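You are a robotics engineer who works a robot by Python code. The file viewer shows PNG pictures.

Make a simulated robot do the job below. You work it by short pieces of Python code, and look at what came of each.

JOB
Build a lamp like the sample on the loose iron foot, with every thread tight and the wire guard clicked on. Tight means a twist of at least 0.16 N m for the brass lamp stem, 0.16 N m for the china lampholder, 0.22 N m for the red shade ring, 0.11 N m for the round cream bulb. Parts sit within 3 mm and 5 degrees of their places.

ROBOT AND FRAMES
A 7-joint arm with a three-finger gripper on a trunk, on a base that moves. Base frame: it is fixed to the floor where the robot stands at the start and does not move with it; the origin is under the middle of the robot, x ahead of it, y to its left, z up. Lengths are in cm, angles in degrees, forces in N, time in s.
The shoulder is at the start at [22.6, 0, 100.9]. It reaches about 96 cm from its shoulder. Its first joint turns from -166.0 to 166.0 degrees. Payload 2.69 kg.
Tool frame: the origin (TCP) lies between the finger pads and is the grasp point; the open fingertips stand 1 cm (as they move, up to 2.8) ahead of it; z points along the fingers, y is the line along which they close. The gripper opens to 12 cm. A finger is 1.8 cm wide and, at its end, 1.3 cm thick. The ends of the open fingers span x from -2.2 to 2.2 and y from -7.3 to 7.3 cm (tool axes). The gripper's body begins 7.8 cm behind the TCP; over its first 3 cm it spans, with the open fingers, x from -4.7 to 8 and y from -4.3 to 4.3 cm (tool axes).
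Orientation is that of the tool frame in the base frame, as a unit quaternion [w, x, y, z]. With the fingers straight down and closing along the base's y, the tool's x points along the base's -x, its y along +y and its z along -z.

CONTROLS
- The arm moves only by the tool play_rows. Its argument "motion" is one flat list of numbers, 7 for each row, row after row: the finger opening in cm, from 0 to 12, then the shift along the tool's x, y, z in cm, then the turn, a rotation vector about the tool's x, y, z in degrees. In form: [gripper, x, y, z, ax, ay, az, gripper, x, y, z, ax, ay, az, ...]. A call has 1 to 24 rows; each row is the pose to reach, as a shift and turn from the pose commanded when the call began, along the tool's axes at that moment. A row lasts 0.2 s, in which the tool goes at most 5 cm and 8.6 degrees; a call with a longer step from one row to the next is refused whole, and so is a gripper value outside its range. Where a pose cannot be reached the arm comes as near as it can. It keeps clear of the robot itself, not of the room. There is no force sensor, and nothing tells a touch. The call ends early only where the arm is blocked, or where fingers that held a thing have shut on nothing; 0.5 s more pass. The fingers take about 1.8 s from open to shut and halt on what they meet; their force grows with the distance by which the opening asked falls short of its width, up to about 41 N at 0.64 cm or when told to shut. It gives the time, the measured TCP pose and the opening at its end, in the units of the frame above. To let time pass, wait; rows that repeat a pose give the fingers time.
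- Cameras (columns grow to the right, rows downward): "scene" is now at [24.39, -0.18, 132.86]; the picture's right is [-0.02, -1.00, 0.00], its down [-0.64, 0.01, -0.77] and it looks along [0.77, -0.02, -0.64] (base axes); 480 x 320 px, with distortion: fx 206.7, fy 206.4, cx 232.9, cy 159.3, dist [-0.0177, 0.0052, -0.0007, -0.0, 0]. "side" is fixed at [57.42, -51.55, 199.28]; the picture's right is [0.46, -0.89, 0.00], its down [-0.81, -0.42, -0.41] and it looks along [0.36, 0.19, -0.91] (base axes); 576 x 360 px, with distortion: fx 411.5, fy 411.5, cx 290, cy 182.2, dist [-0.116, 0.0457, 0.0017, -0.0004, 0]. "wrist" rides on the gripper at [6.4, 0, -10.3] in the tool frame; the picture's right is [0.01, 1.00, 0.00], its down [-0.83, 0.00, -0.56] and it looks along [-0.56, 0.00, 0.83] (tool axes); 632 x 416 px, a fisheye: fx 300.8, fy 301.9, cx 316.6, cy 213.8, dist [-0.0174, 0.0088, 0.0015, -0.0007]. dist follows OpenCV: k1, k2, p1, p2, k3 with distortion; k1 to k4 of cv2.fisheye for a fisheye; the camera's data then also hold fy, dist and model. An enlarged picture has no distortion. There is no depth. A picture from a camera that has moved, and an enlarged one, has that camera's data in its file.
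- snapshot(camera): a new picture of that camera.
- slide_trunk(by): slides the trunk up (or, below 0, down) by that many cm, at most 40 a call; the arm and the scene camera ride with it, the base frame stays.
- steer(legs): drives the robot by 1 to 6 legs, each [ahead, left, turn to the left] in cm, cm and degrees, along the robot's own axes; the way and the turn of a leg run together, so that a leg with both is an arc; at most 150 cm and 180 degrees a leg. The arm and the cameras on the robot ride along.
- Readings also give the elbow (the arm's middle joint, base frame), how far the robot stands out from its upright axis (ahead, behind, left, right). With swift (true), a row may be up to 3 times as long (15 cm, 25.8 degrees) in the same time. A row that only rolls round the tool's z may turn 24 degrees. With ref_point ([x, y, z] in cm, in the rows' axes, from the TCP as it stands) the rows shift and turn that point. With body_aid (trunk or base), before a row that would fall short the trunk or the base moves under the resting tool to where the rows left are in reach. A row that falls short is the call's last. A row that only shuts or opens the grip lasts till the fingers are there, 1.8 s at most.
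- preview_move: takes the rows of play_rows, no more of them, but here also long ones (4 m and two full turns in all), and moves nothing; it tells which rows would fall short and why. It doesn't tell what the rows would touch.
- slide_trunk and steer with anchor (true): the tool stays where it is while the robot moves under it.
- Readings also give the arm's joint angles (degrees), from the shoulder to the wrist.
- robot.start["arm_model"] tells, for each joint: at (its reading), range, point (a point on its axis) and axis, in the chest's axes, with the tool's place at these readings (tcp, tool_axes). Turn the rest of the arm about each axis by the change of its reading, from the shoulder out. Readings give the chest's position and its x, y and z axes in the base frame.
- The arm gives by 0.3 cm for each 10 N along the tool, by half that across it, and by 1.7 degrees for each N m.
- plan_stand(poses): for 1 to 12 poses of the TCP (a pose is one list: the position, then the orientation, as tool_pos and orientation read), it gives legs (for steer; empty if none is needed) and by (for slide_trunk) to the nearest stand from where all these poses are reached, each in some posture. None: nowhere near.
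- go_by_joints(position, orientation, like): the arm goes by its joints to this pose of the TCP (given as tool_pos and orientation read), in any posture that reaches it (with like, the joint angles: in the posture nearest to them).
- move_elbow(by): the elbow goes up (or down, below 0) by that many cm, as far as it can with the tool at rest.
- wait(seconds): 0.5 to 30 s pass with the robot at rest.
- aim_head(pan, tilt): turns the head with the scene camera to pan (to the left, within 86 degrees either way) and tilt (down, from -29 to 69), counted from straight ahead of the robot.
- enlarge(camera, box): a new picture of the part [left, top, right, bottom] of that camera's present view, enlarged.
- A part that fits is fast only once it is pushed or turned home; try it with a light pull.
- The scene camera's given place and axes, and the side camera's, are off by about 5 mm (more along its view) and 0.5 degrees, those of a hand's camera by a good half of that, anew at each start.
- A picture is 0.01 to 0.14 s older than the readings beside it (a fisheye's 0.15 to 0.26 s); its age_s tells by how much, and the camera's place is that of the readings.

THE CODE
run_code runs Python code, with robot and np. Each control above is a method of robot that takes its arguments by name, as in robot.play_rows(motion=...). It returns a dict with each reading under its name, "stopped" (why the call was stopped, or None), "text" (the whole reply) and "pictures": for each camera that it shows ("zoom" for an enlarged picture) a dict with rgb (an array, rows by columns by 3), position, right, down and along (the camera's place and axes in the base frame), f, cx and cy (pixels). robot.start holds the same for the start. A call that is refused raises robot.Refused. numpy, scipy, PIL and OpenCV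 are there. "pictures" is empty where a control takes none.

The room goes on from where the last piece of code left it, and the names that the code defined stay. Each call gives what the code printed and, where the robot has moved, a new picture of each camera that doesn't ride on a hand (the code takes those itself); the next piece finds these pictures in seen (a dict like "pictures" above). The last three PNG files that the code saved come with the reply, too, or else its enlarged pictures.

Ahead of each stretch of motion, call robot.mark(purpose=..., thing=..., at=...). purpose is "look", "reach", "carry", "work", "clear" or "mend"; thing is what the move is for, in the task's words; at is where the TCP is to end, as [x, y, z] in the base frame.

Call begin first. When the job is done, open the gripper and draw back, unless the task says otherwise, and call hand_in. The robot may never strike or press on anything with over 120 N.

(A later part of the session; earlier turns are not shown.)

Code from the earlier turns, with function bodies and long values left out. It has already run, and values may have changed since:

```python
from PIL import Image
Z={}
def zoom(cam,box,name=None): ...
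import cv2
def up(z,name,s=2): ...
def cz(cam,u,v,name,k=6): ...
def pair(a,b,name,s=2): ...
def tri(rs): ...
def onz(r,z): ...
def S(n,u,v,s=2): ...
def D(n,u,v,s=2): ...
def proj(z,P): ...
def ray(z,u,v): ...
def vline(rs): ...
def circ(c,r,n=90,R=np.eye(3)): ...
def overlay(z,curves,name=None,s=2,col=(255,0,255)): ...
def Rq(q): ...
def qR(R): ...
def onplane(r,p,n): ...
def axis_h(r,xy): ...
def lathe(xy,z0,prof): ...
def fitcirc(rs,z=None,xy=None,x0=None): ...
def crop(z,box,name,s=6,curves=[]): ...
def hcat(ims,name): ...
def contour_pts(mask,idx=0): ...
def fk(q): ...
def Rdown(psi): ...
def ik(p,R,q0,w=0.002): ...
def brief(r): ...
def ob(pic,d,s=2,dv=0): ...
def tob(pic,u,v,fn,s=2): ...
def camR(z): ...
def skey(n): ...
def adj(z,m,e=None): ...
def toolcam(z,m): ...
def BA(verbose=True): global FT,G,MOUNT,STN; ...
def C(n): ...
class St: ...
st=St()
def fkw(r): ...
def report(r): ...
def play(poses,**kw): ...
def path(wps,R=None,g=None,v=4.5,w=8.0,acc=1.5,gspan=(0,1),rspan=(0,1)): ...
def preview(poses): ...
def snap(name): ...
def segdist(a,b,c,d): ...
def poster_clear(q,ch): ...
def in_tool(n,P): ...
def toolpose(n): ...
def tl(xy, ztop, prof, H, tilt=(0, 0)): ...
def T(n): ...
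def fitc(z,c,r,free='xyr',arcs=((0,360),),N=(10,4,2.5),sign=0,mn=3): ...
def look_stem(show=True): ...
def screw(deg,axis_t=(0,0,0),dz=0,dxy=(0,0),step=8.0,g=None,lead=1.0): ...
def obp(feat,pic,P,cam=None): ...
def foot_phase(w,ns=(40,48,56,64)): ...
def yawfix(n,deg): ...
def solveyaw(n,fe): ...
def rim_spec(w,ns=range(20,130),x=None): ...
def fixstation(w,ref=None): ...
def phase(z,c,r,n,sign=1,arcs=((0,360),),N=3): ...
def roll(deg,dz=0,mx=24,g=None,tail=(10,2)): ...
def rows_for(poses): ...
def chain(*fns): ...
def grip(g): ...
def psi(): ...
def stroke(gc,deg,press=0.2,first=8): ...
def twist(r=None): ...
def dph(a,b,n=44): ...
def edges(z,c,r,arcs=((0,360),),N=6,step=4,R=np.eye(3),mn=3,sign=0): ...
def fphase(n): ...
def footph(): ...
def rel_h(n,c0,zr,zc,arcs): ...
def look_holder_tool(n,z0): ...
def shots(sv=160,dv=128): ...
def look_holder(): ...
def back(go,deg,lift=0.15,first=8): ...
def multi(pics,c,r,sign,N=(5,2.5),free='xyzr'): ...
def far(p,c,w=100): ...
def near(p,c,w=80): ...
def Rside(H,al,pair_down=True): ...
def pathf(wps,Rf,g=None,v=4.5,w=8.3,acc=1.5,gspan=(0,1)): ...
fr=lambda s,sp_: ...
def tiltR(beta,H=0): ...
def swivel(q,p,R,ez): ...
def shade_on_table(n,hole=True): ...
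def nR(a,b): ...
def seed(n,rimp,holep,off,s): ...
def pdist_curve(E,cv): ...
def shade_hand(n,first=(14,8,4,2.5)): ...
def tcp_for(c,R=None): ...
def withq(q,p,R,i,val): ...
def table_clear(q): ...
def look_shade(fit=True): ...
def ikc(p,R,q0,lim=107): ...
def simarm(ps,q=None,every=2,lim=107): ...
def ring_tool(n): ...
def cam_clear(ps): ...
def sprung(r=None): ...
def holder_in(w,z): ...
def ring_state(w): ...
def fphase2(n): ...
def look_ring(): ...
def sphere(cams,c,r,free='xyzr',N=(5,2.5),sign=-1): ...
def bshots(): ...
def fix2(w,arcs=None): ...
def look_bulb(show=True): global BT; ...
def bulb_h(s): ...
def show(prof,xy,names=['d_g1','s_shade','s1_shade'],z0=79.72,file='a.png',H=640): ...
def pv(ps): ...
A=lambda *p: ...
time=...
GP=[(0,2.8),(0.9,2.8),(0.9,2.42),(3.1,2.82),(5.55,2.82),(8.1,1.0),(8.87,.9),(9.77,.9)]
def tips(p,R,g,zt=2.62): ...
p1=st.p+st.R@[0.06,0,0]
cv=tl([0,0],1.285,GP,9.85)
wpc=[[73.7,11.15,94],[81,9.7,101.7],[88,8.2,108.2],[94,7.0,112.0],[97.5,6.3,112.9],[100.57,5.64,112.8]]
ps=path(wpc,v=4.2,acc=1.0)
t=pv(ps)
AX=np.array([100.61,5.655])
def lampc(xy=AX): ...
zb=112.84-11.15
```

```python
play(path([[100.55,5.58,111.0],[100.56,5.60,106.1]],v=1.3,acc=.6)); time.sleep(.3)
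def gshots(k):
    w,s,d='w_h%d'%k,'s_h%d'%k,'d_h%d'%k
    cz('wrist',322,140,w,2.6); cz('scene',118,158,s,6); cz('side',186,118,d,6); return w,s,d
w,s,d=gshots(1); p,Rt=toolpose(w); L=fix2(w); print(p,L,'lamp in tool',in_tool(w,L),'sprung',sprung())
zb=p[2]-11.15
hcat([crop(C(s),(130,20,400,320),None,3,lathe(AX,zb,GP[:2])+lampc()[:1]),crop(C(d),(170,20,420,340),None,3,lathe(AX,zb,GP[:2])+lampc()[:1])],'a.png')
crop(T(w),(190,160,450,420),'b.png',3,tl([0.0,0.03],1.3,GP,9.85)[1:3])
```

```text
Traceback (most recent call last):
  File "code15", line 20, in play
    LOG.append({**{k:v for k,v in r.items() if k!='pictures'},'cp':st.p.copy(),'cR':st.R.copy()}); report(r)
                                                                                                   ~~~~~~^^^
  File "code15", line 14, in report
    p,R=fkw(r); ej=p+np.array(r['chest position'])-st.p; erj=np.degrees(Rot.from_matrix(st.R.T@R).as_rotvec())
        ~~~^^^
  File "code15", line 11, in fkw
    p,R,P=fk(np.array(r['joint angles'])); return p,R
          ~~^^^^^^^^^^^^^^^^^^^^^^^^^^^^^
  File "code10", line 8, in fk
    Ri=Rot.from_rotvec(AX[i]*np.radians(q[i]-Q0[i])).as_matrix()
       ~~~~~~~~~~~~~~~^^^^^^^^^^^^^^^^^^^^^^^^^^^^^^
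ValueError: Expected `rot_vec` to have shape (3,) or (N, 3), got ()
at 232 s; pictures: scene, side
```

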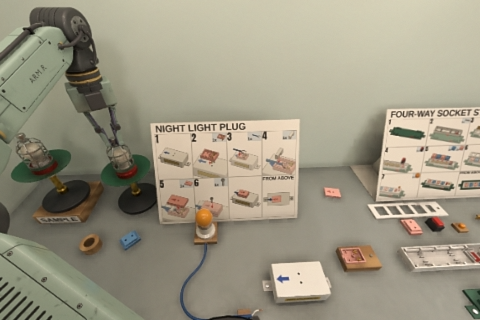

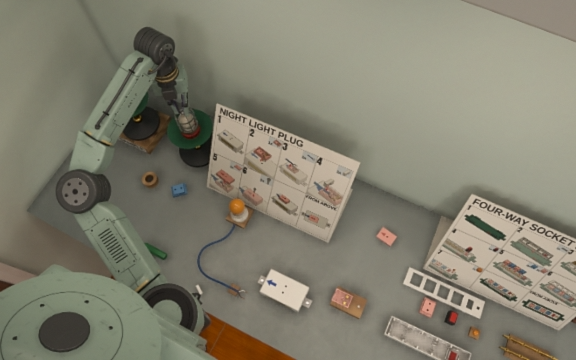

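```python
LX=np.array([100.61,5.655]); AX=np.array(robot.start['arm_model']['axis'],float); AX/=np.linalg.norm(AX,axis=1)[:,None]
print(st.r['stopped']); report(st.r)
def gshots(k):
    w,s,d='w_h%d'%k,'s_h%d'%k,'d_h%d'%k
    cz('wrist',322,140,w,2.6); cz('scene',118,158,s,6); cz('side',186,118,d,6); return w,s,d
w,s,d=gshots(1); p,Rt=toolpose(w); Lp=fix2(w); print(p,Lp,'lamp in tool',in_tool(w,Lp),'sprung',sprung())
zb=p[2]-11.15
hcat([crop(C(s),(150,120,400,320),None,4,lathe(LX,zb,GP[:2])+lampc()[:1]),crop(C(d),(200,100,420,320),None,4,lathe(LX,zb,GP[:2])+lampc()[:1])],'a.png')
crop(T(w),(190,160,450,420),'b.png',3,tl([0.0,0.03],1.3,GP,9.85)[1:3])
```

```text
None
t 232.5 cmd [100.56   5.6  106.1 ] psi 35.0 err [0.06 0.07 0.  ] [ 0.     0.    -0.022] fk [ 0.084  0.043 -0.037] [ 0.019  0.12  -0.088] open 1.64 
   J [-71.5, 110.7, 75.9, 72.2, -106.3, -108.9, 138.9] elb [66.61, 5.7, 117.19] chest [42.89, -24.77, 103.43] 
[100.545   5.651 106.197] [100.402   5.496  95.56 ] lamp in tool [-0.193  0.051 10.635] sprung -0.018366771717452934
at 232 s; pictures: a.png, b.png
```

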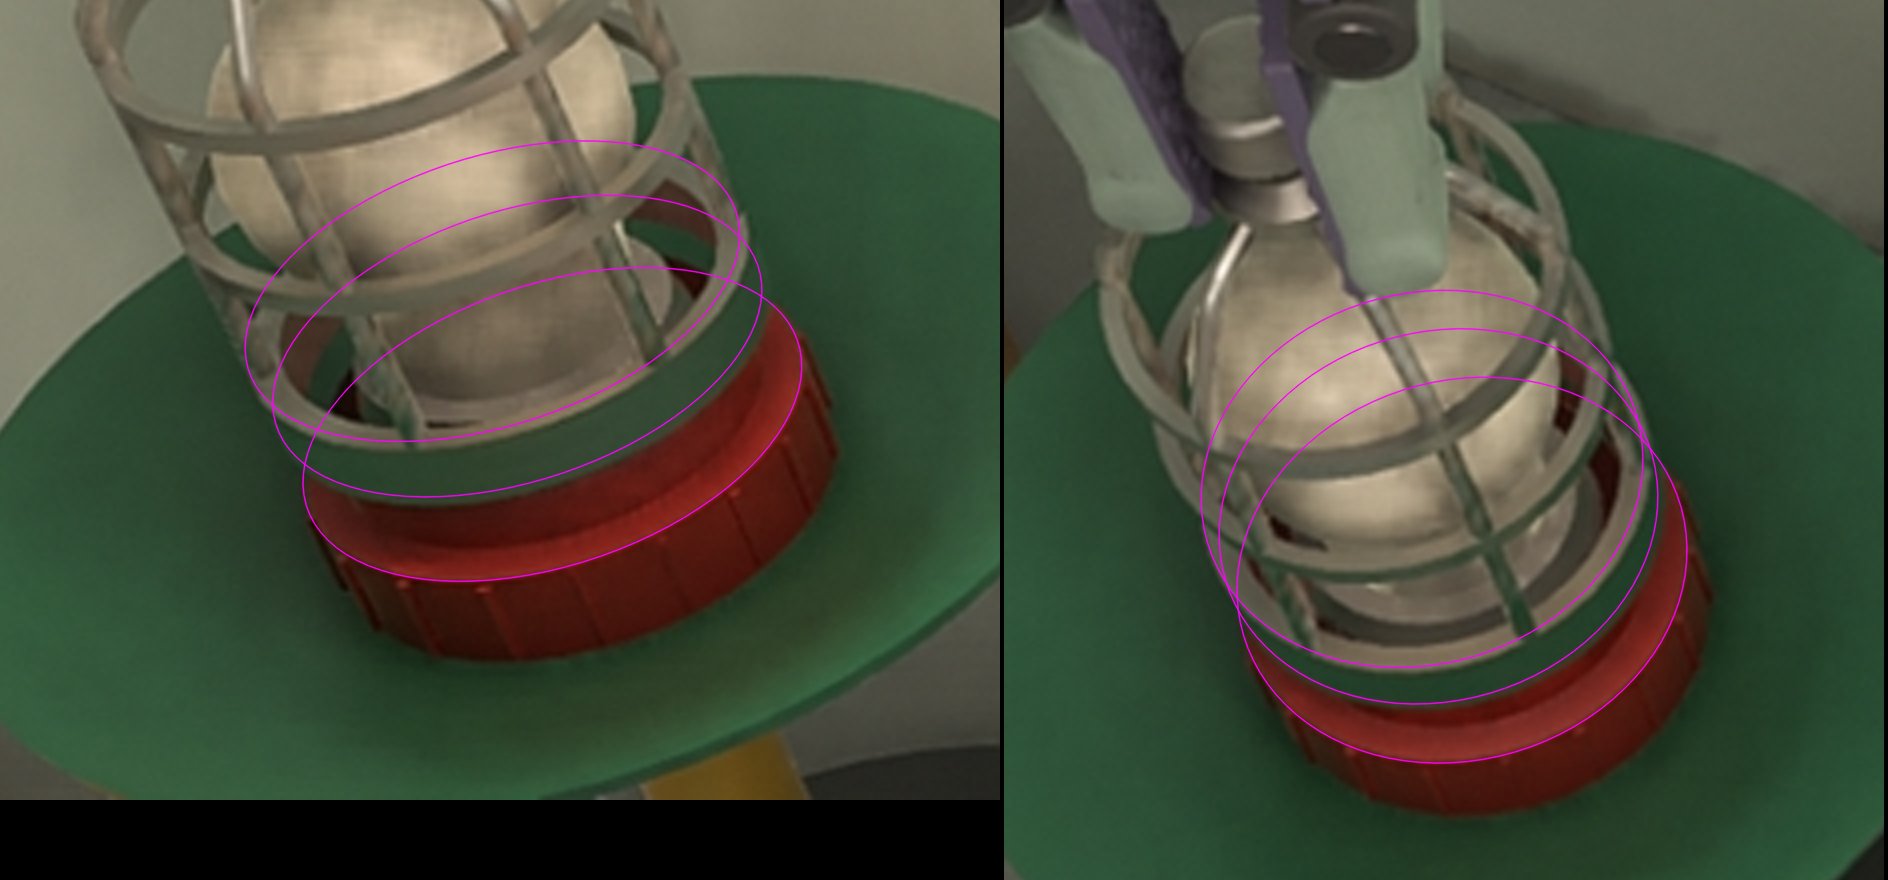

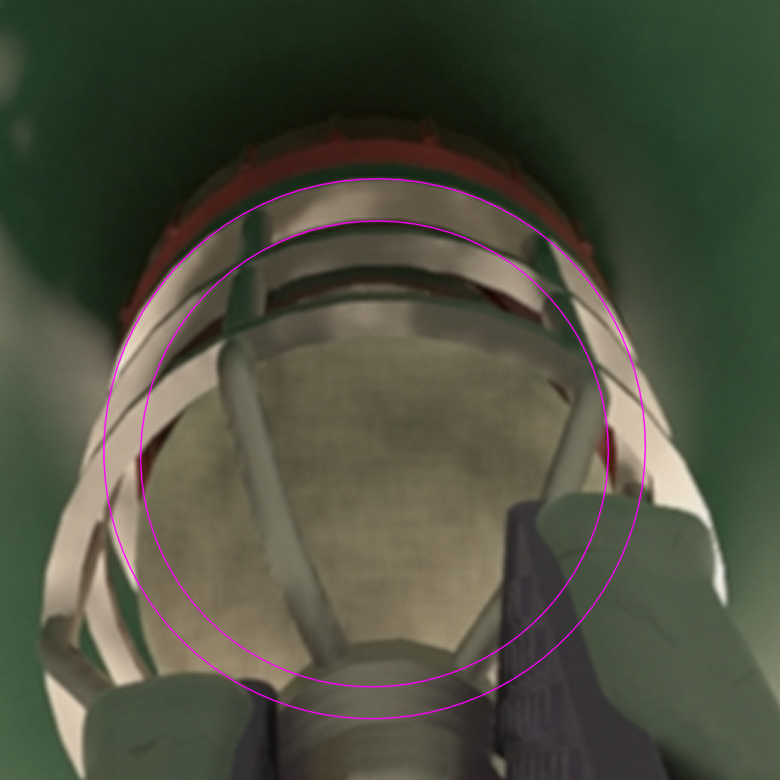

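```python
robot.mark(purpose='work',thing='wire guard',at=[100.55,5.59,104.9])
play(path([[100.54,5.59,104.85]],v=.4,acc=.3)); time.sleep(.3)
def gcheck(k):
    w,s,d=gshots(k); p,Rt=toolpose(w); Lp=fix2(w); print(p,Lp,'lamp in tool',in_tool(w,Lp),'sprung',sprung())
    cv=lathe(LX,93.74,GP[:2]+GP[-1:])
    hcat([crop(C(s),(110,0,400,320),None,3,cv),crop(C(d),(200,90,420,330),None,4,cv)],'a.png')
    crop(T(w),(190,160,450,520),'b.png',2,tl([0.0,0.03],1.3,GP,9.85)[1:3]+tl([0.0,0.03],1.3,GP,9.85)[-1:])
gcheck(2)
```

```text
t 233.6 cmd [100.54   5.59 104.85] psi 35.0 err [-0.05  0.04  0.18] [ 0.075  0.144 -0.022] fk [0.069 0.022 0.242] [ 0.075  0.275 -0.045] open 1.64 
   J [-72.0, 109.7, 75.9, 73.7, -105.6, -108.2, 138.3] elb [66.22, 6.03, 116.35] chest [42.87, -24.78, 103.44] 
[100.568   5.641 105.076] [100.514   5.514  95.429] lamp in tool [-0.125  0.08   9.645] sprung 0.2107642217173762
at 234 s; pictures: scene, side, a.png, b.png
```

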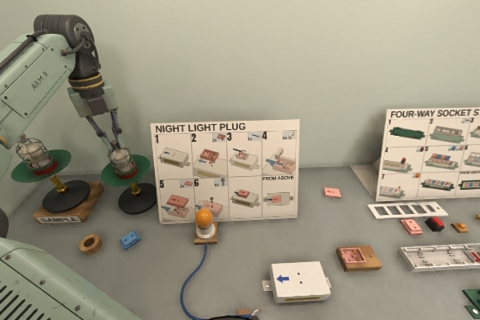

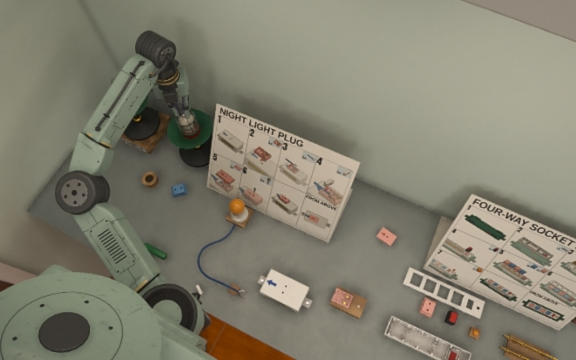

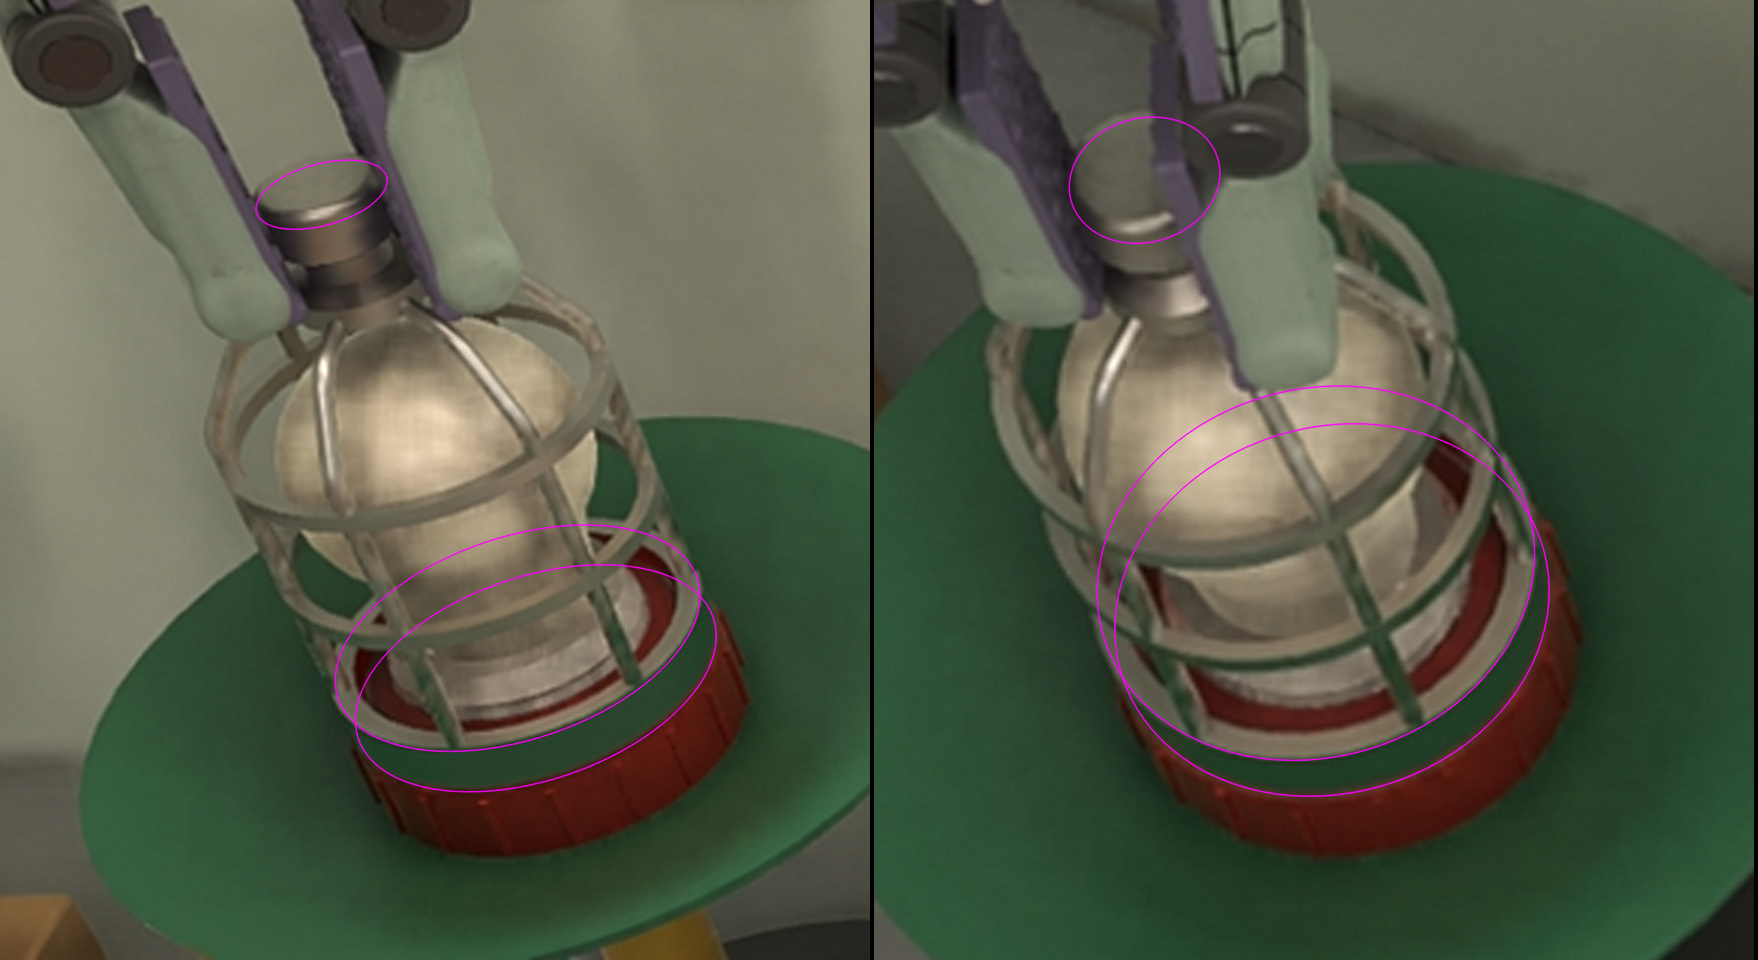

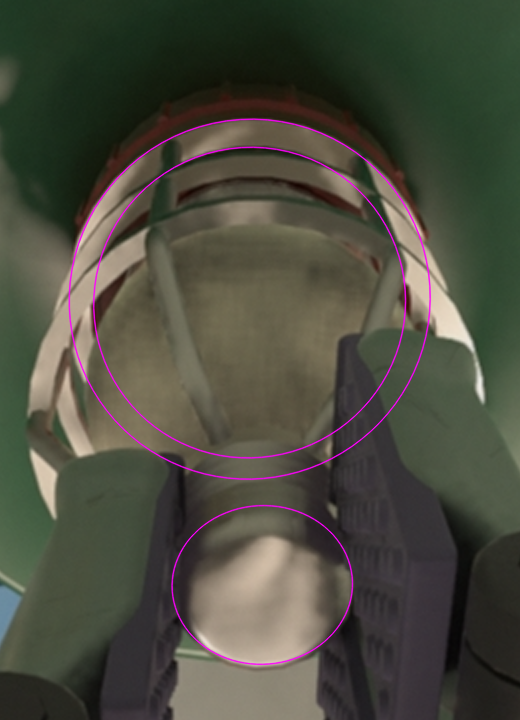

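```python
play(path([[100.54,5.59,104.2]],v=.25,acc=.25)); time.sleep(.3); gcheck(3)
def shift(n1,n2,box):
    l,t,r,b=box; g=lambda n:cv2.GaussianBlur(cv2.cvtColor(Z[n]['rgb'],cv2.COLOR_RGB2GRAY).astype(np.float32),(0,0),.8)
    W=np.array([[1,0,l],[0,1,t]],np.float32); cc,W=cv2.findTransformECC(g(n1)[t:b,l:r],g(n2),W,cv2.MOTION_TRANSLATION,(3,100,1e-6),None,1); return (W[:,2]-[l,t]).round(2)
def rel(n1,n2):
    a=shift(n1,n2,(175,115,200,175)); b=shift(n1,n2,(245,268,365,292)); c=shift(n1,n2,(130,150,200,310)); print(n1,n2,'cage',a,'ring',b,'shade',c,'px; 19 px per cm')
rel('s_h2','s_h3')
```

```text
t 234.5 cmd [100.54   5.59 104.2 ] psi 35.0 err [-0.02 -0.02  0.81] [-0.029  0.472  0.087] fk [-0.077  0.063  0.758] [ 0.044  0.444 -0.032] open 1.64 
   J [-72.3, 110.2, 76.7, 74.1, -106.3, -107.3, 138.3] elb [66.26, 5.93, 116.7] chest [42.7, -24.69, 103.46] 
[100.565   5.632 105.05 ] [100.535   5.545  95.475] lamp in tool [-0.152  0.073  9.571] sprung 0.7840044229786685
s_h2 s_h3 cage [1.91 1.18] ring [0.94 0.5 ] shade [1.3  0.56] px; 19 px per cm
at 234 s; pictures: scene, side, a.png, b.png
```

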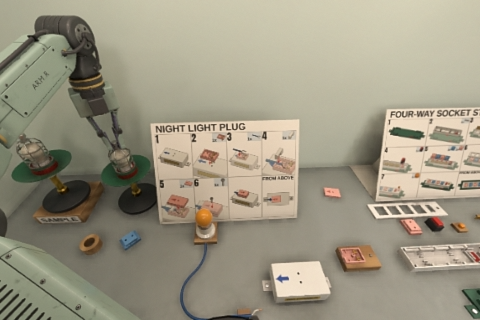

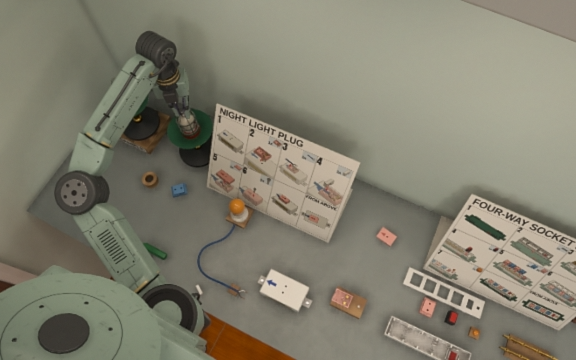

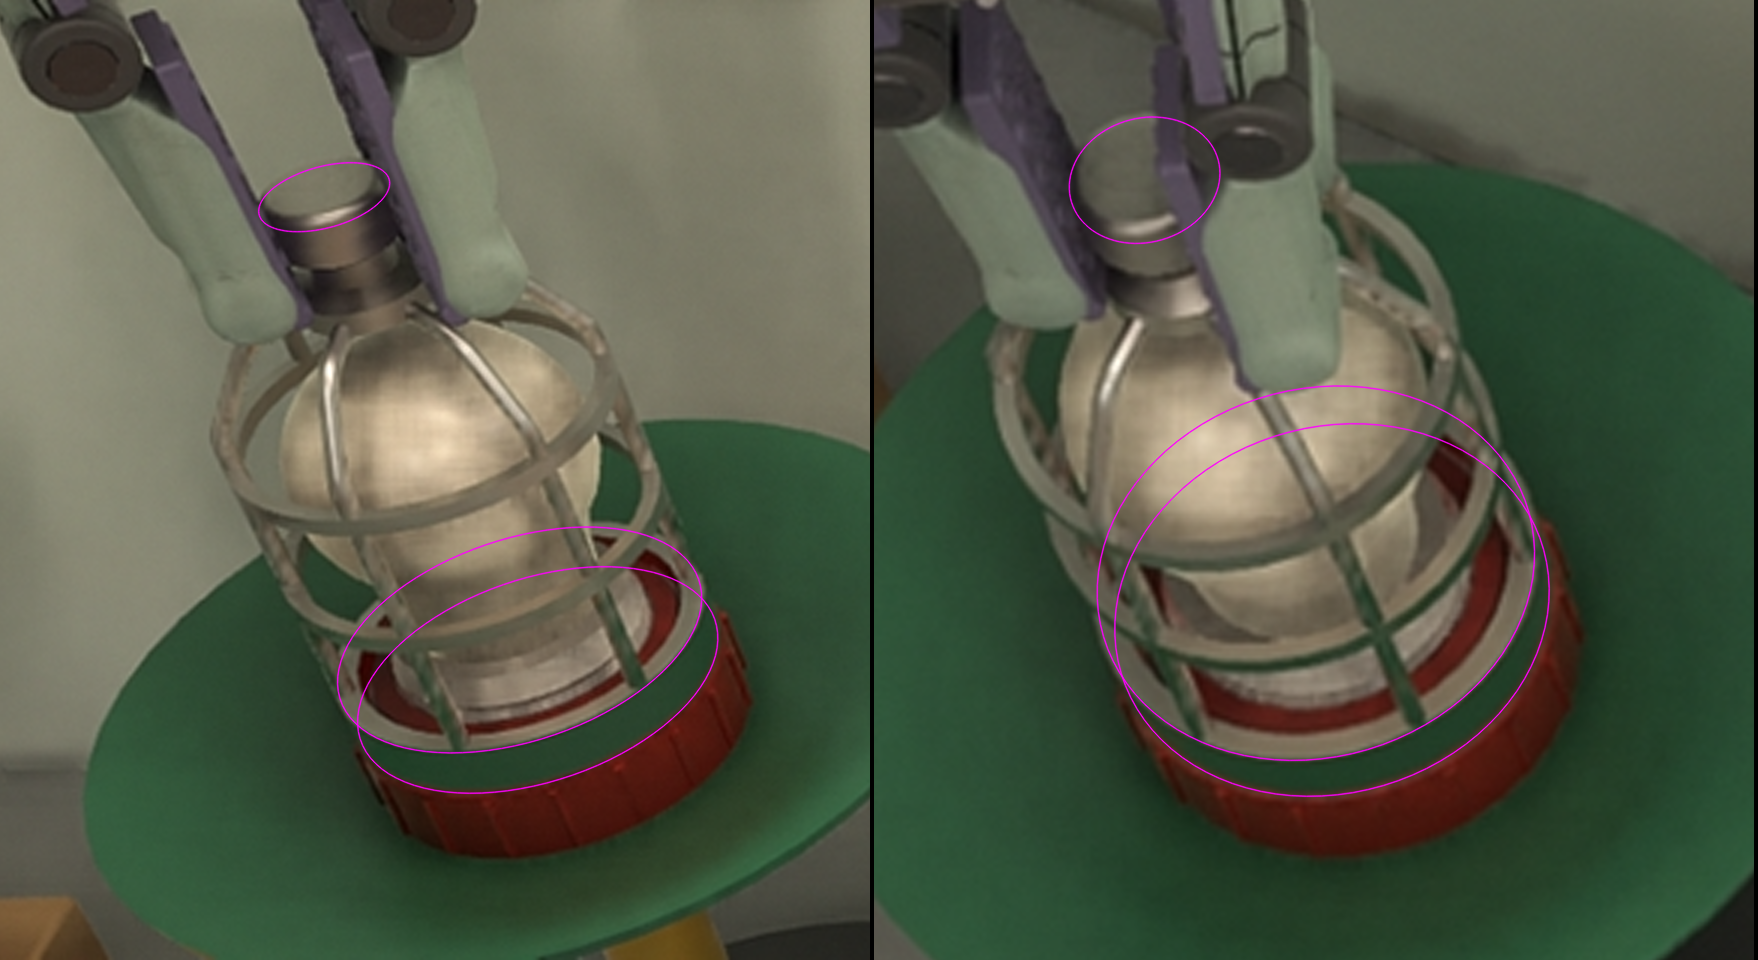

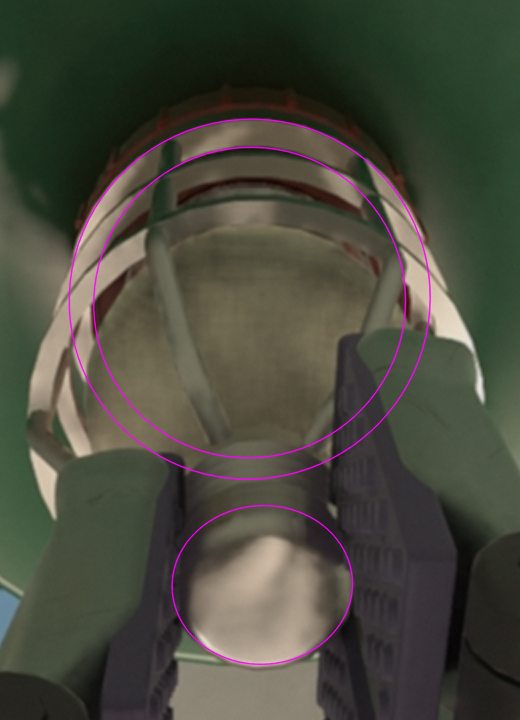

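```python
def unwrap(n,xy,z0,r,hs=np.arange(2.0,-2.0,-.01),wd=60):
    z=C(n); d=z['position'][:2]-xy; a0=np.arctan2(d[1],d[0]); an=a0+np.radians(np.linspace(-wd,wd,600))
    P=np.stack(np.broadcast_arrays(xy[0]+r*np.cos(an)[None],xy[1]+r*np.sin(an)[None],z0+hs[:,None]),-1); uv=proj(z,P.reshape(-1,3)).reshape(len(hs),-1,2).astype(np.float32)
    return cv2.remap(z['rgb'],uv[...,0],uv[...,1],cv2.INTER_CUBIC)
def ruled(im):
    im=np.clip(im*1.6,0,255).astype(np.uint8).copy()
    for k in range(0,400,10): im[k,:(30 if k%100==0 else 18 if k%50==0 else 8)]=255; im[k,295:(305 if k%50==0 else 298)]=255
    return im
SX=np.array([98.63,26.73])
U=[[unwrap('s_h3',LX,93.74,2.85),unwrap('s_sm2',SX,97.7,2.85),unwrap('s_l2',LX,93.74,2.85)],[unwrap('d_h3',LX,93.74,2.85),unwrap('d_sm2',SX,97.7,2.85),unwrap('d_l2',LX,93.74,2.85)]]
Image.fromarray(np.vstack([np.hstack([ruled(u) for u in row]) for row in U])).save('a.png')
```

```text
at 234 s; pictures: a.png
```

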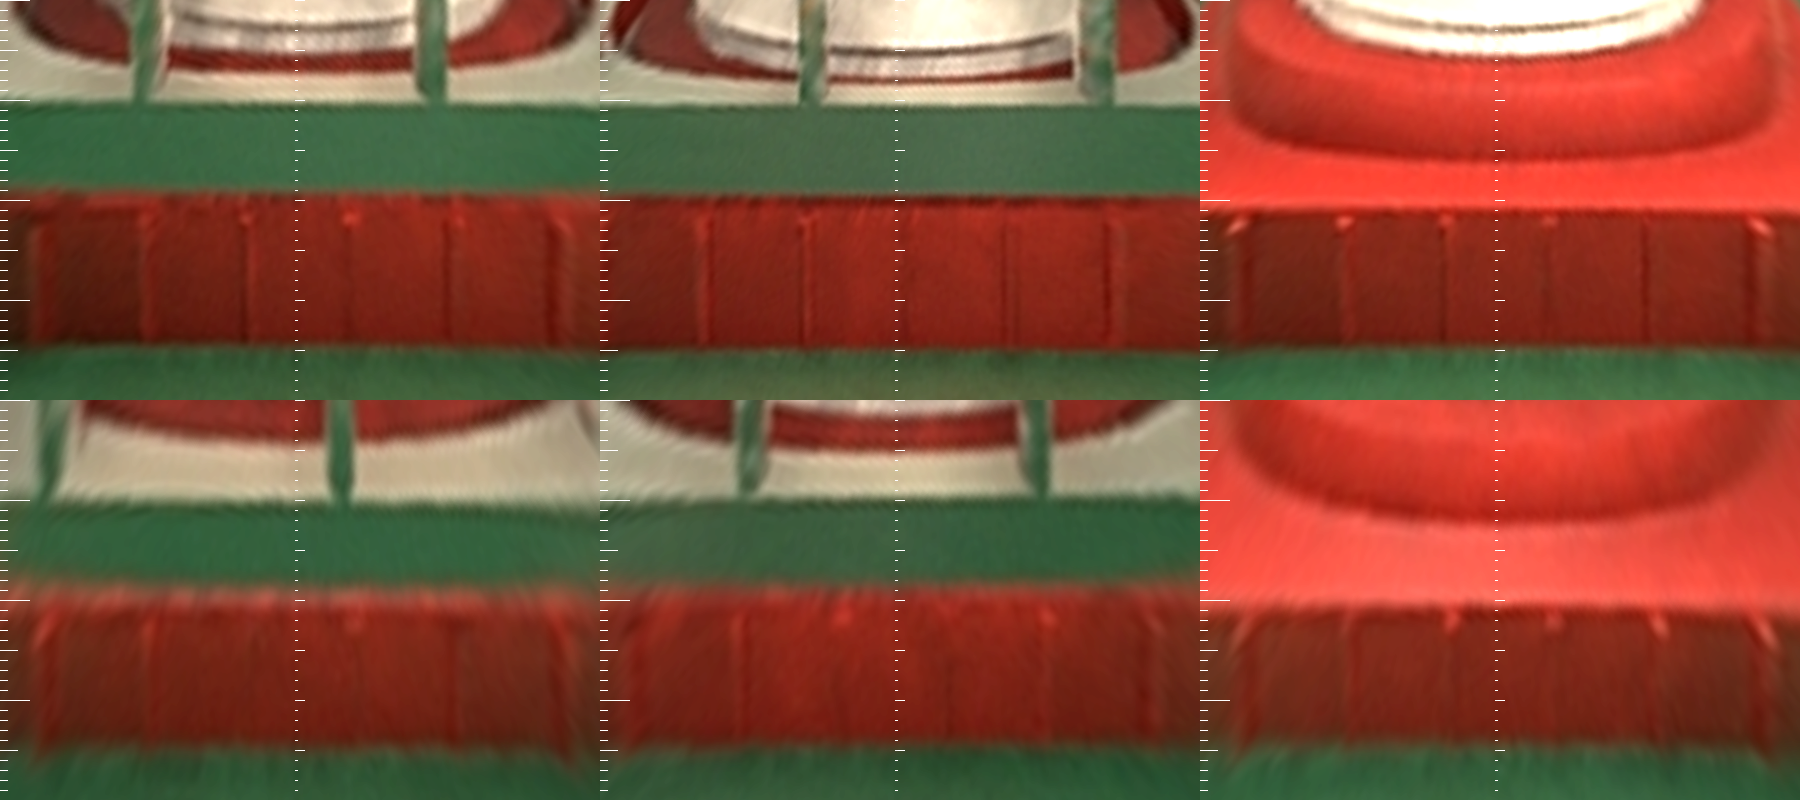

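```python
robot.mark(purpose='work',thing='wire guard',at=[100.54,5.59,105.35])
play(path([[100.54,5.59,105.35]],v=.4,acc=.25)); time.sleep(.3); gcheck(4); rel('s_h3','s_h4')
U=[[unwrap('s_h3',LX,93.74,2.85),unwrap('s_h4',LX,93.74,2.85)],[unwrap('d_h3',LX,93.74,2.85),unwrap('d_h4',LX,93.74,2.85)]]
Image.fromarray(np.vstack([np.hstack([ruled(u) for u in row]) for row in U])).save('a.png')
print('guard in hand',shift('w_h3','w_h4',(260,250,380,290)),shift('w_h1','w_h4',(290,470,350,505)))
```

```text
t 235.5 cmd [100.54   5.59 105.35] psi 35.0 err [ 0.17  0.07 -0.23] [ 0.144 -0.075  0.087] fk [ 0.011  0.178 -0.223] [ 0.109 -0.009 -0.03 ] open 1.64 
   J [-71.9, 110.2, 76.6, 73.3, -106.3, -108.0, 138.6] elb [66.99, 5.75, 116.57] chest [42.8, -24.63, 103.45] 
[100.585   5.655 105.005] [100.441   5.488  95.427] lamp in tool [-0.178  0.071  9.576] sprung -0.22628468142891478
s_h3 s_h4 cage [-2.65 -2.32] ring [-1.87 -1.68] shade [-2.04 -1.45] px; 19 px per cm
guard in hand [-0.01  0.1 ] [0.05 0.06]
at 235 s; pictures: scene, side, b.png, a.png
```

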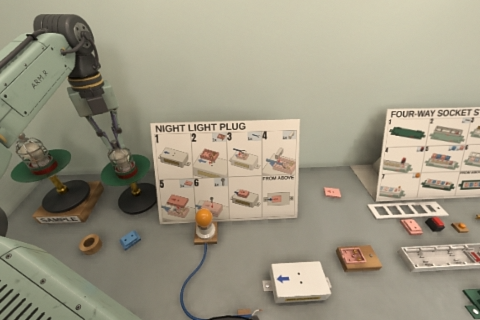

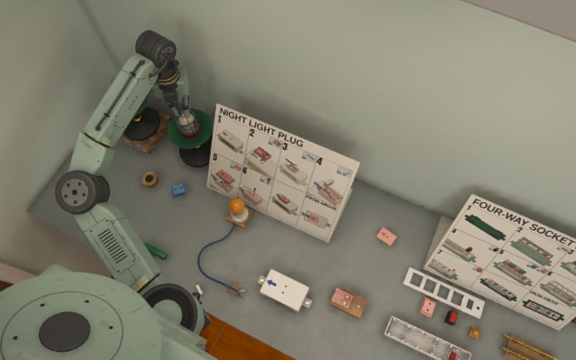

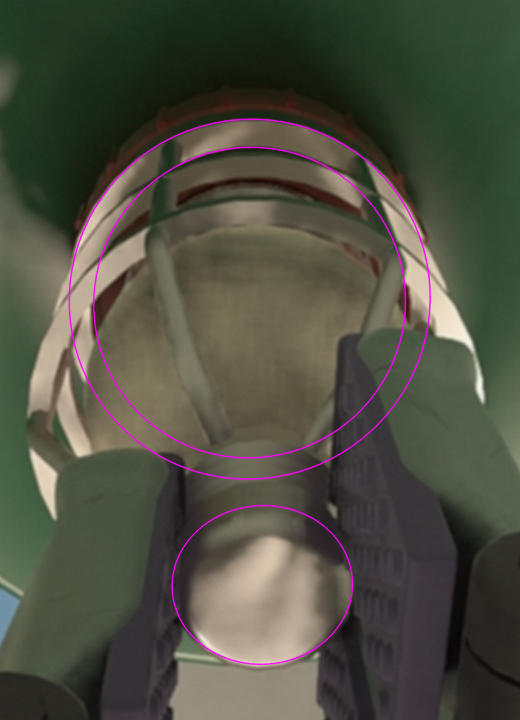

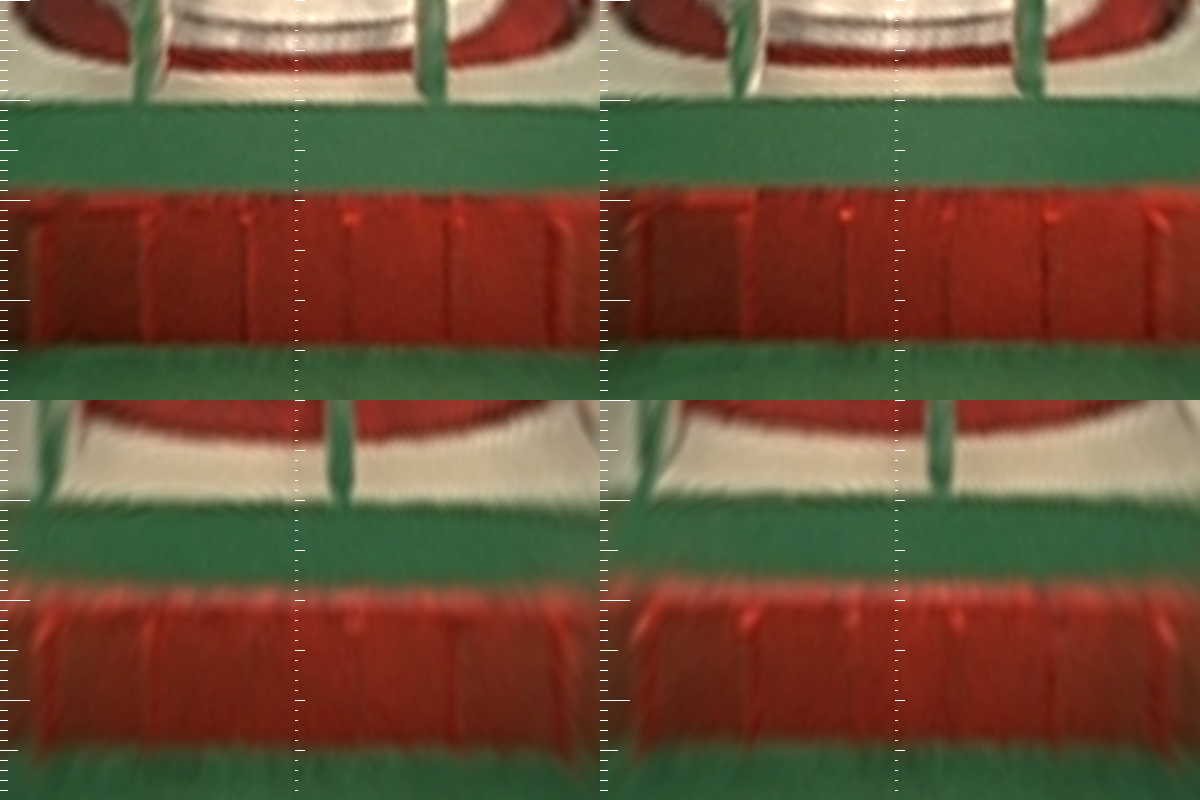

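```python
ps=chain(lambda:[(0.9,np.array([100.54,5.59,105.05]),st.R)],lambda:grip(4.0),lambda:path([[100.2,5.55,107.8],[95,5.3,109.2],[84,4.8,109.0]],g=8,gspan=(.15,1),v=4,acc=1.2))
t=pv(ps);print(t)
if t.startswith('every'):
    robot.mark(purpose='clear',thing='wire guard',at=[84,4.8,109.0])
    play(ps)
    cz('scene',126,172,'s_e1',3.4); cz('side',188,130,'d_e1',4); cz('scene',118,158,'s_e2',6); cz('side',186,118,'d_e2',6)
    hcat([overlay(C(n),[],None,2) for n in ('s_e1','d_e1')],'a.png')
    U=[[unwrap('s_e2',LX,93.74,2.85),unwrap('s_sm2',SX,97.7,2.85)],[unwrap('d_e2',LX,93.74,2.85),unwrap('d_sm2',SX,97.7,2.85)]]
    Image.fromarray(np.vstack([np.hstack([ruled(u) for u in row]) for row in U])).save('b.png')
```

```text
every row is in reach
t 238.2 cmd [ 84.    4.8 109. ] psi 35.0 err [-0.11  0.1   0.02] [ 0.     0.    -0.022] fk [ 0.022 -0.087  0.067] [-0.003 -0.003  0.008] open 7.97 
   J [-98.1, 110.2, 61.9, 99.9, -116.7, -112.1, 132.8] elb [51.4, 8.43, 117.5] chest [42.94, -24.76, 103.61]
at 238 s; pictures: scene, side, b.png
```

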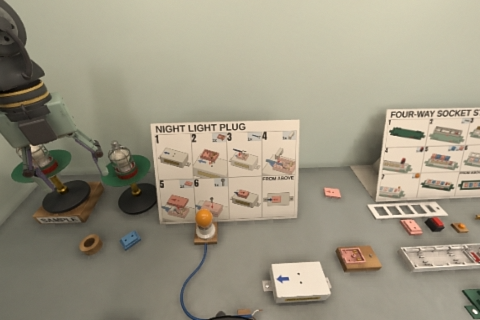

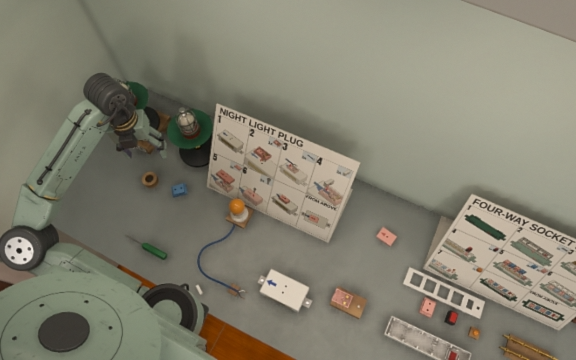

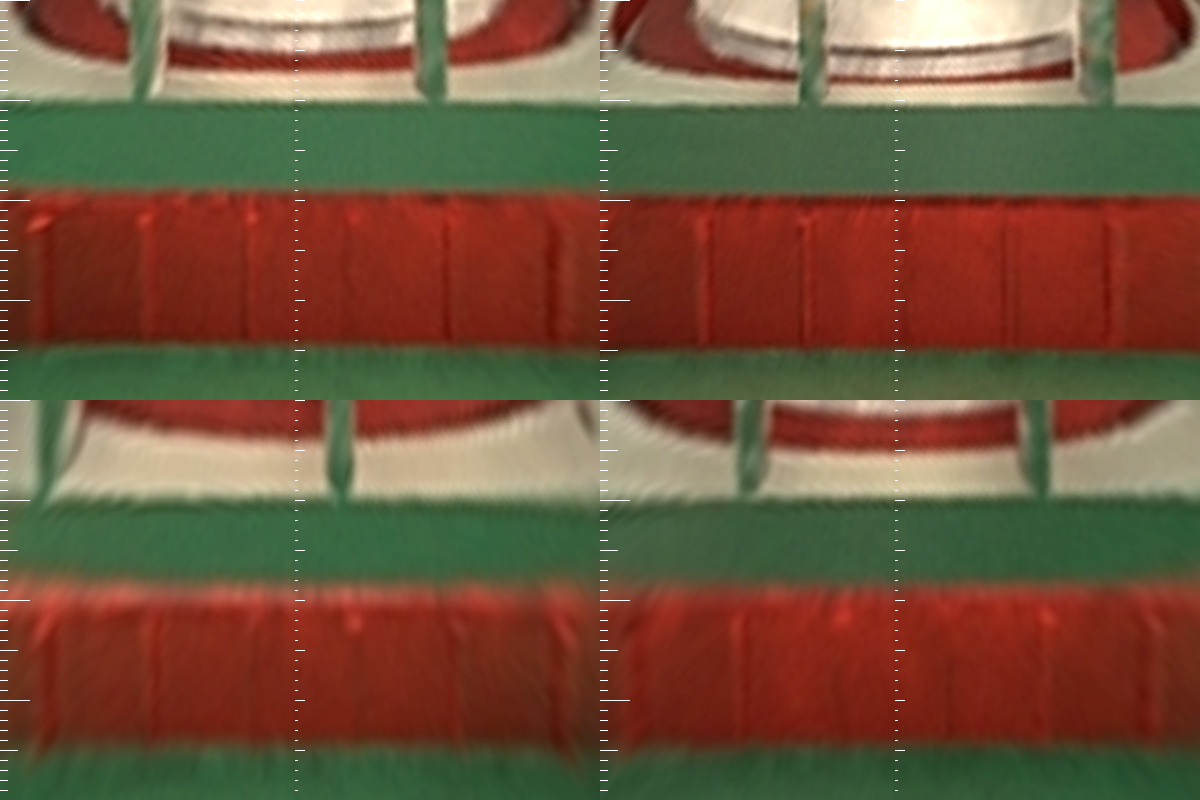

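```python
cv=lathe(LX,93.74,GP[-1:])+lathe(LX,0,[(93.82,6.907)])
hcat([crop(C('s_e1'),(130,20,380,320),None,3,cv),crop(C('d_e1'),(180,60,400,350),None,3,cv)],'a.png')
s0=robot.start['pictures']['side']['rgb']; s1=robot.snapshot(camera='side')['pictures']['side']['rgb']
hcat([cv2.resize(i,None,fx=1.5,fy=1.5,interpolation=cv2.INTER_CUBIC) for i in (s0,s1)],'b.png')
```

```text
at 238 s; pictures: a.png, b.png
```

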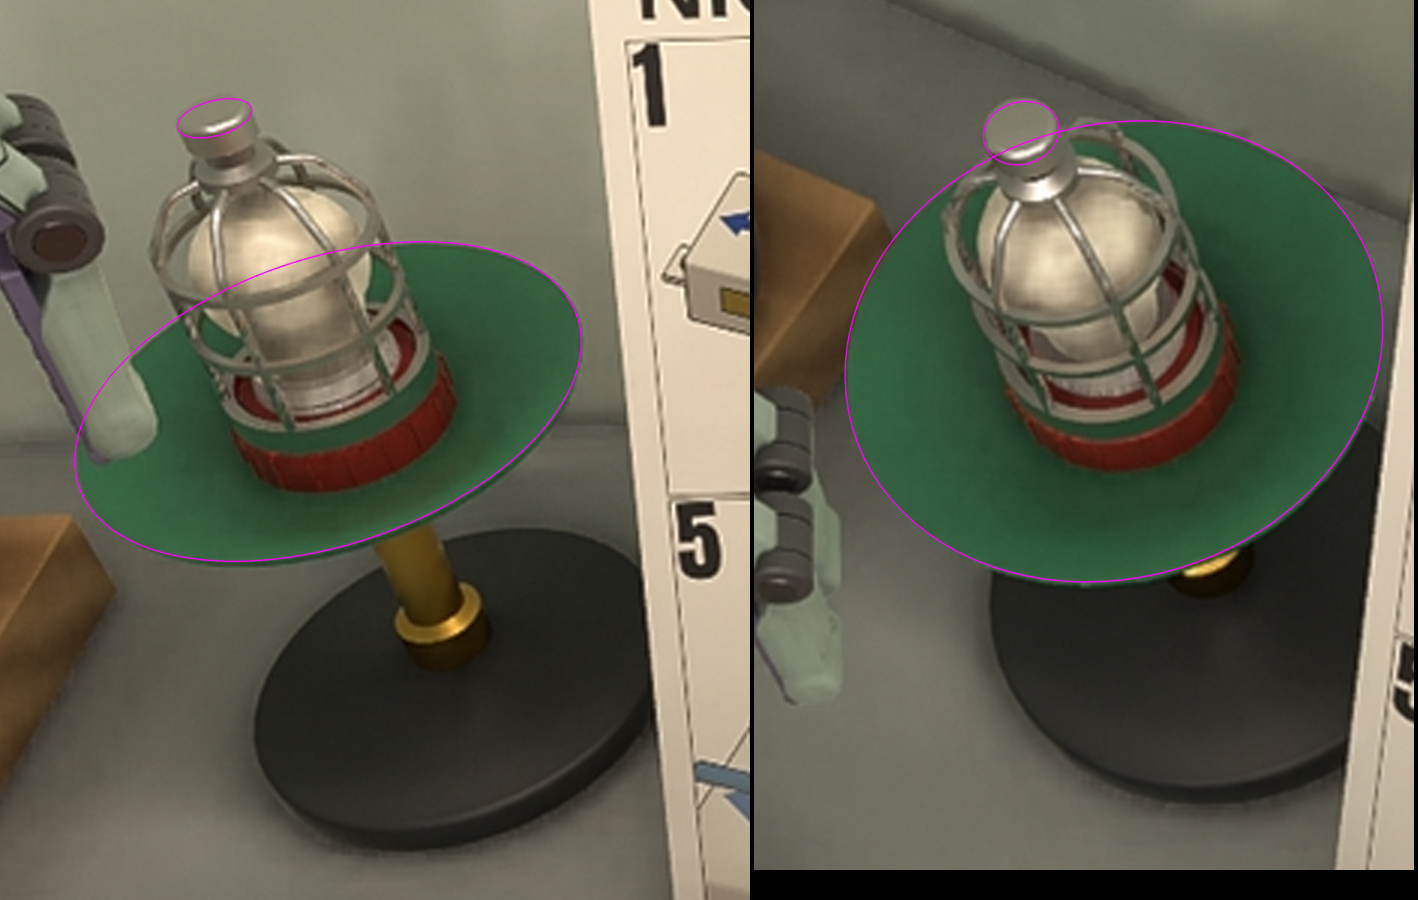

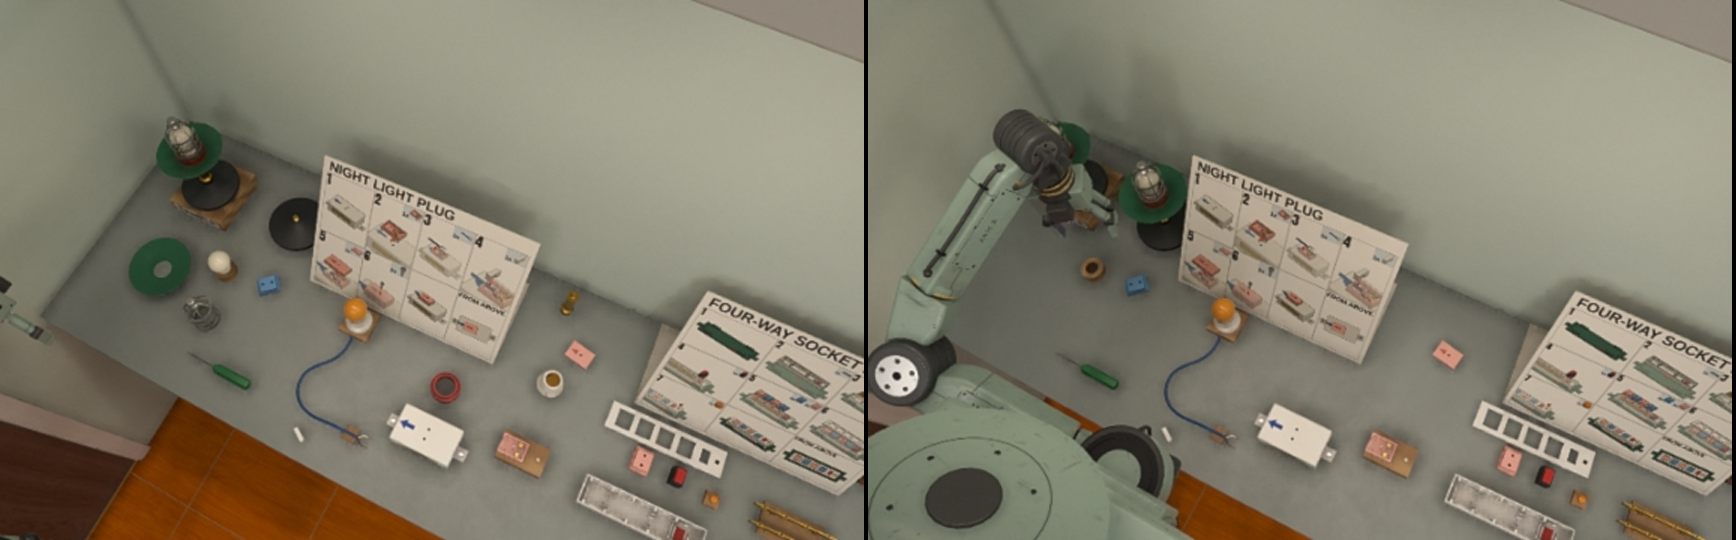

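Request:
hand_in()

```text
Handed in.
```

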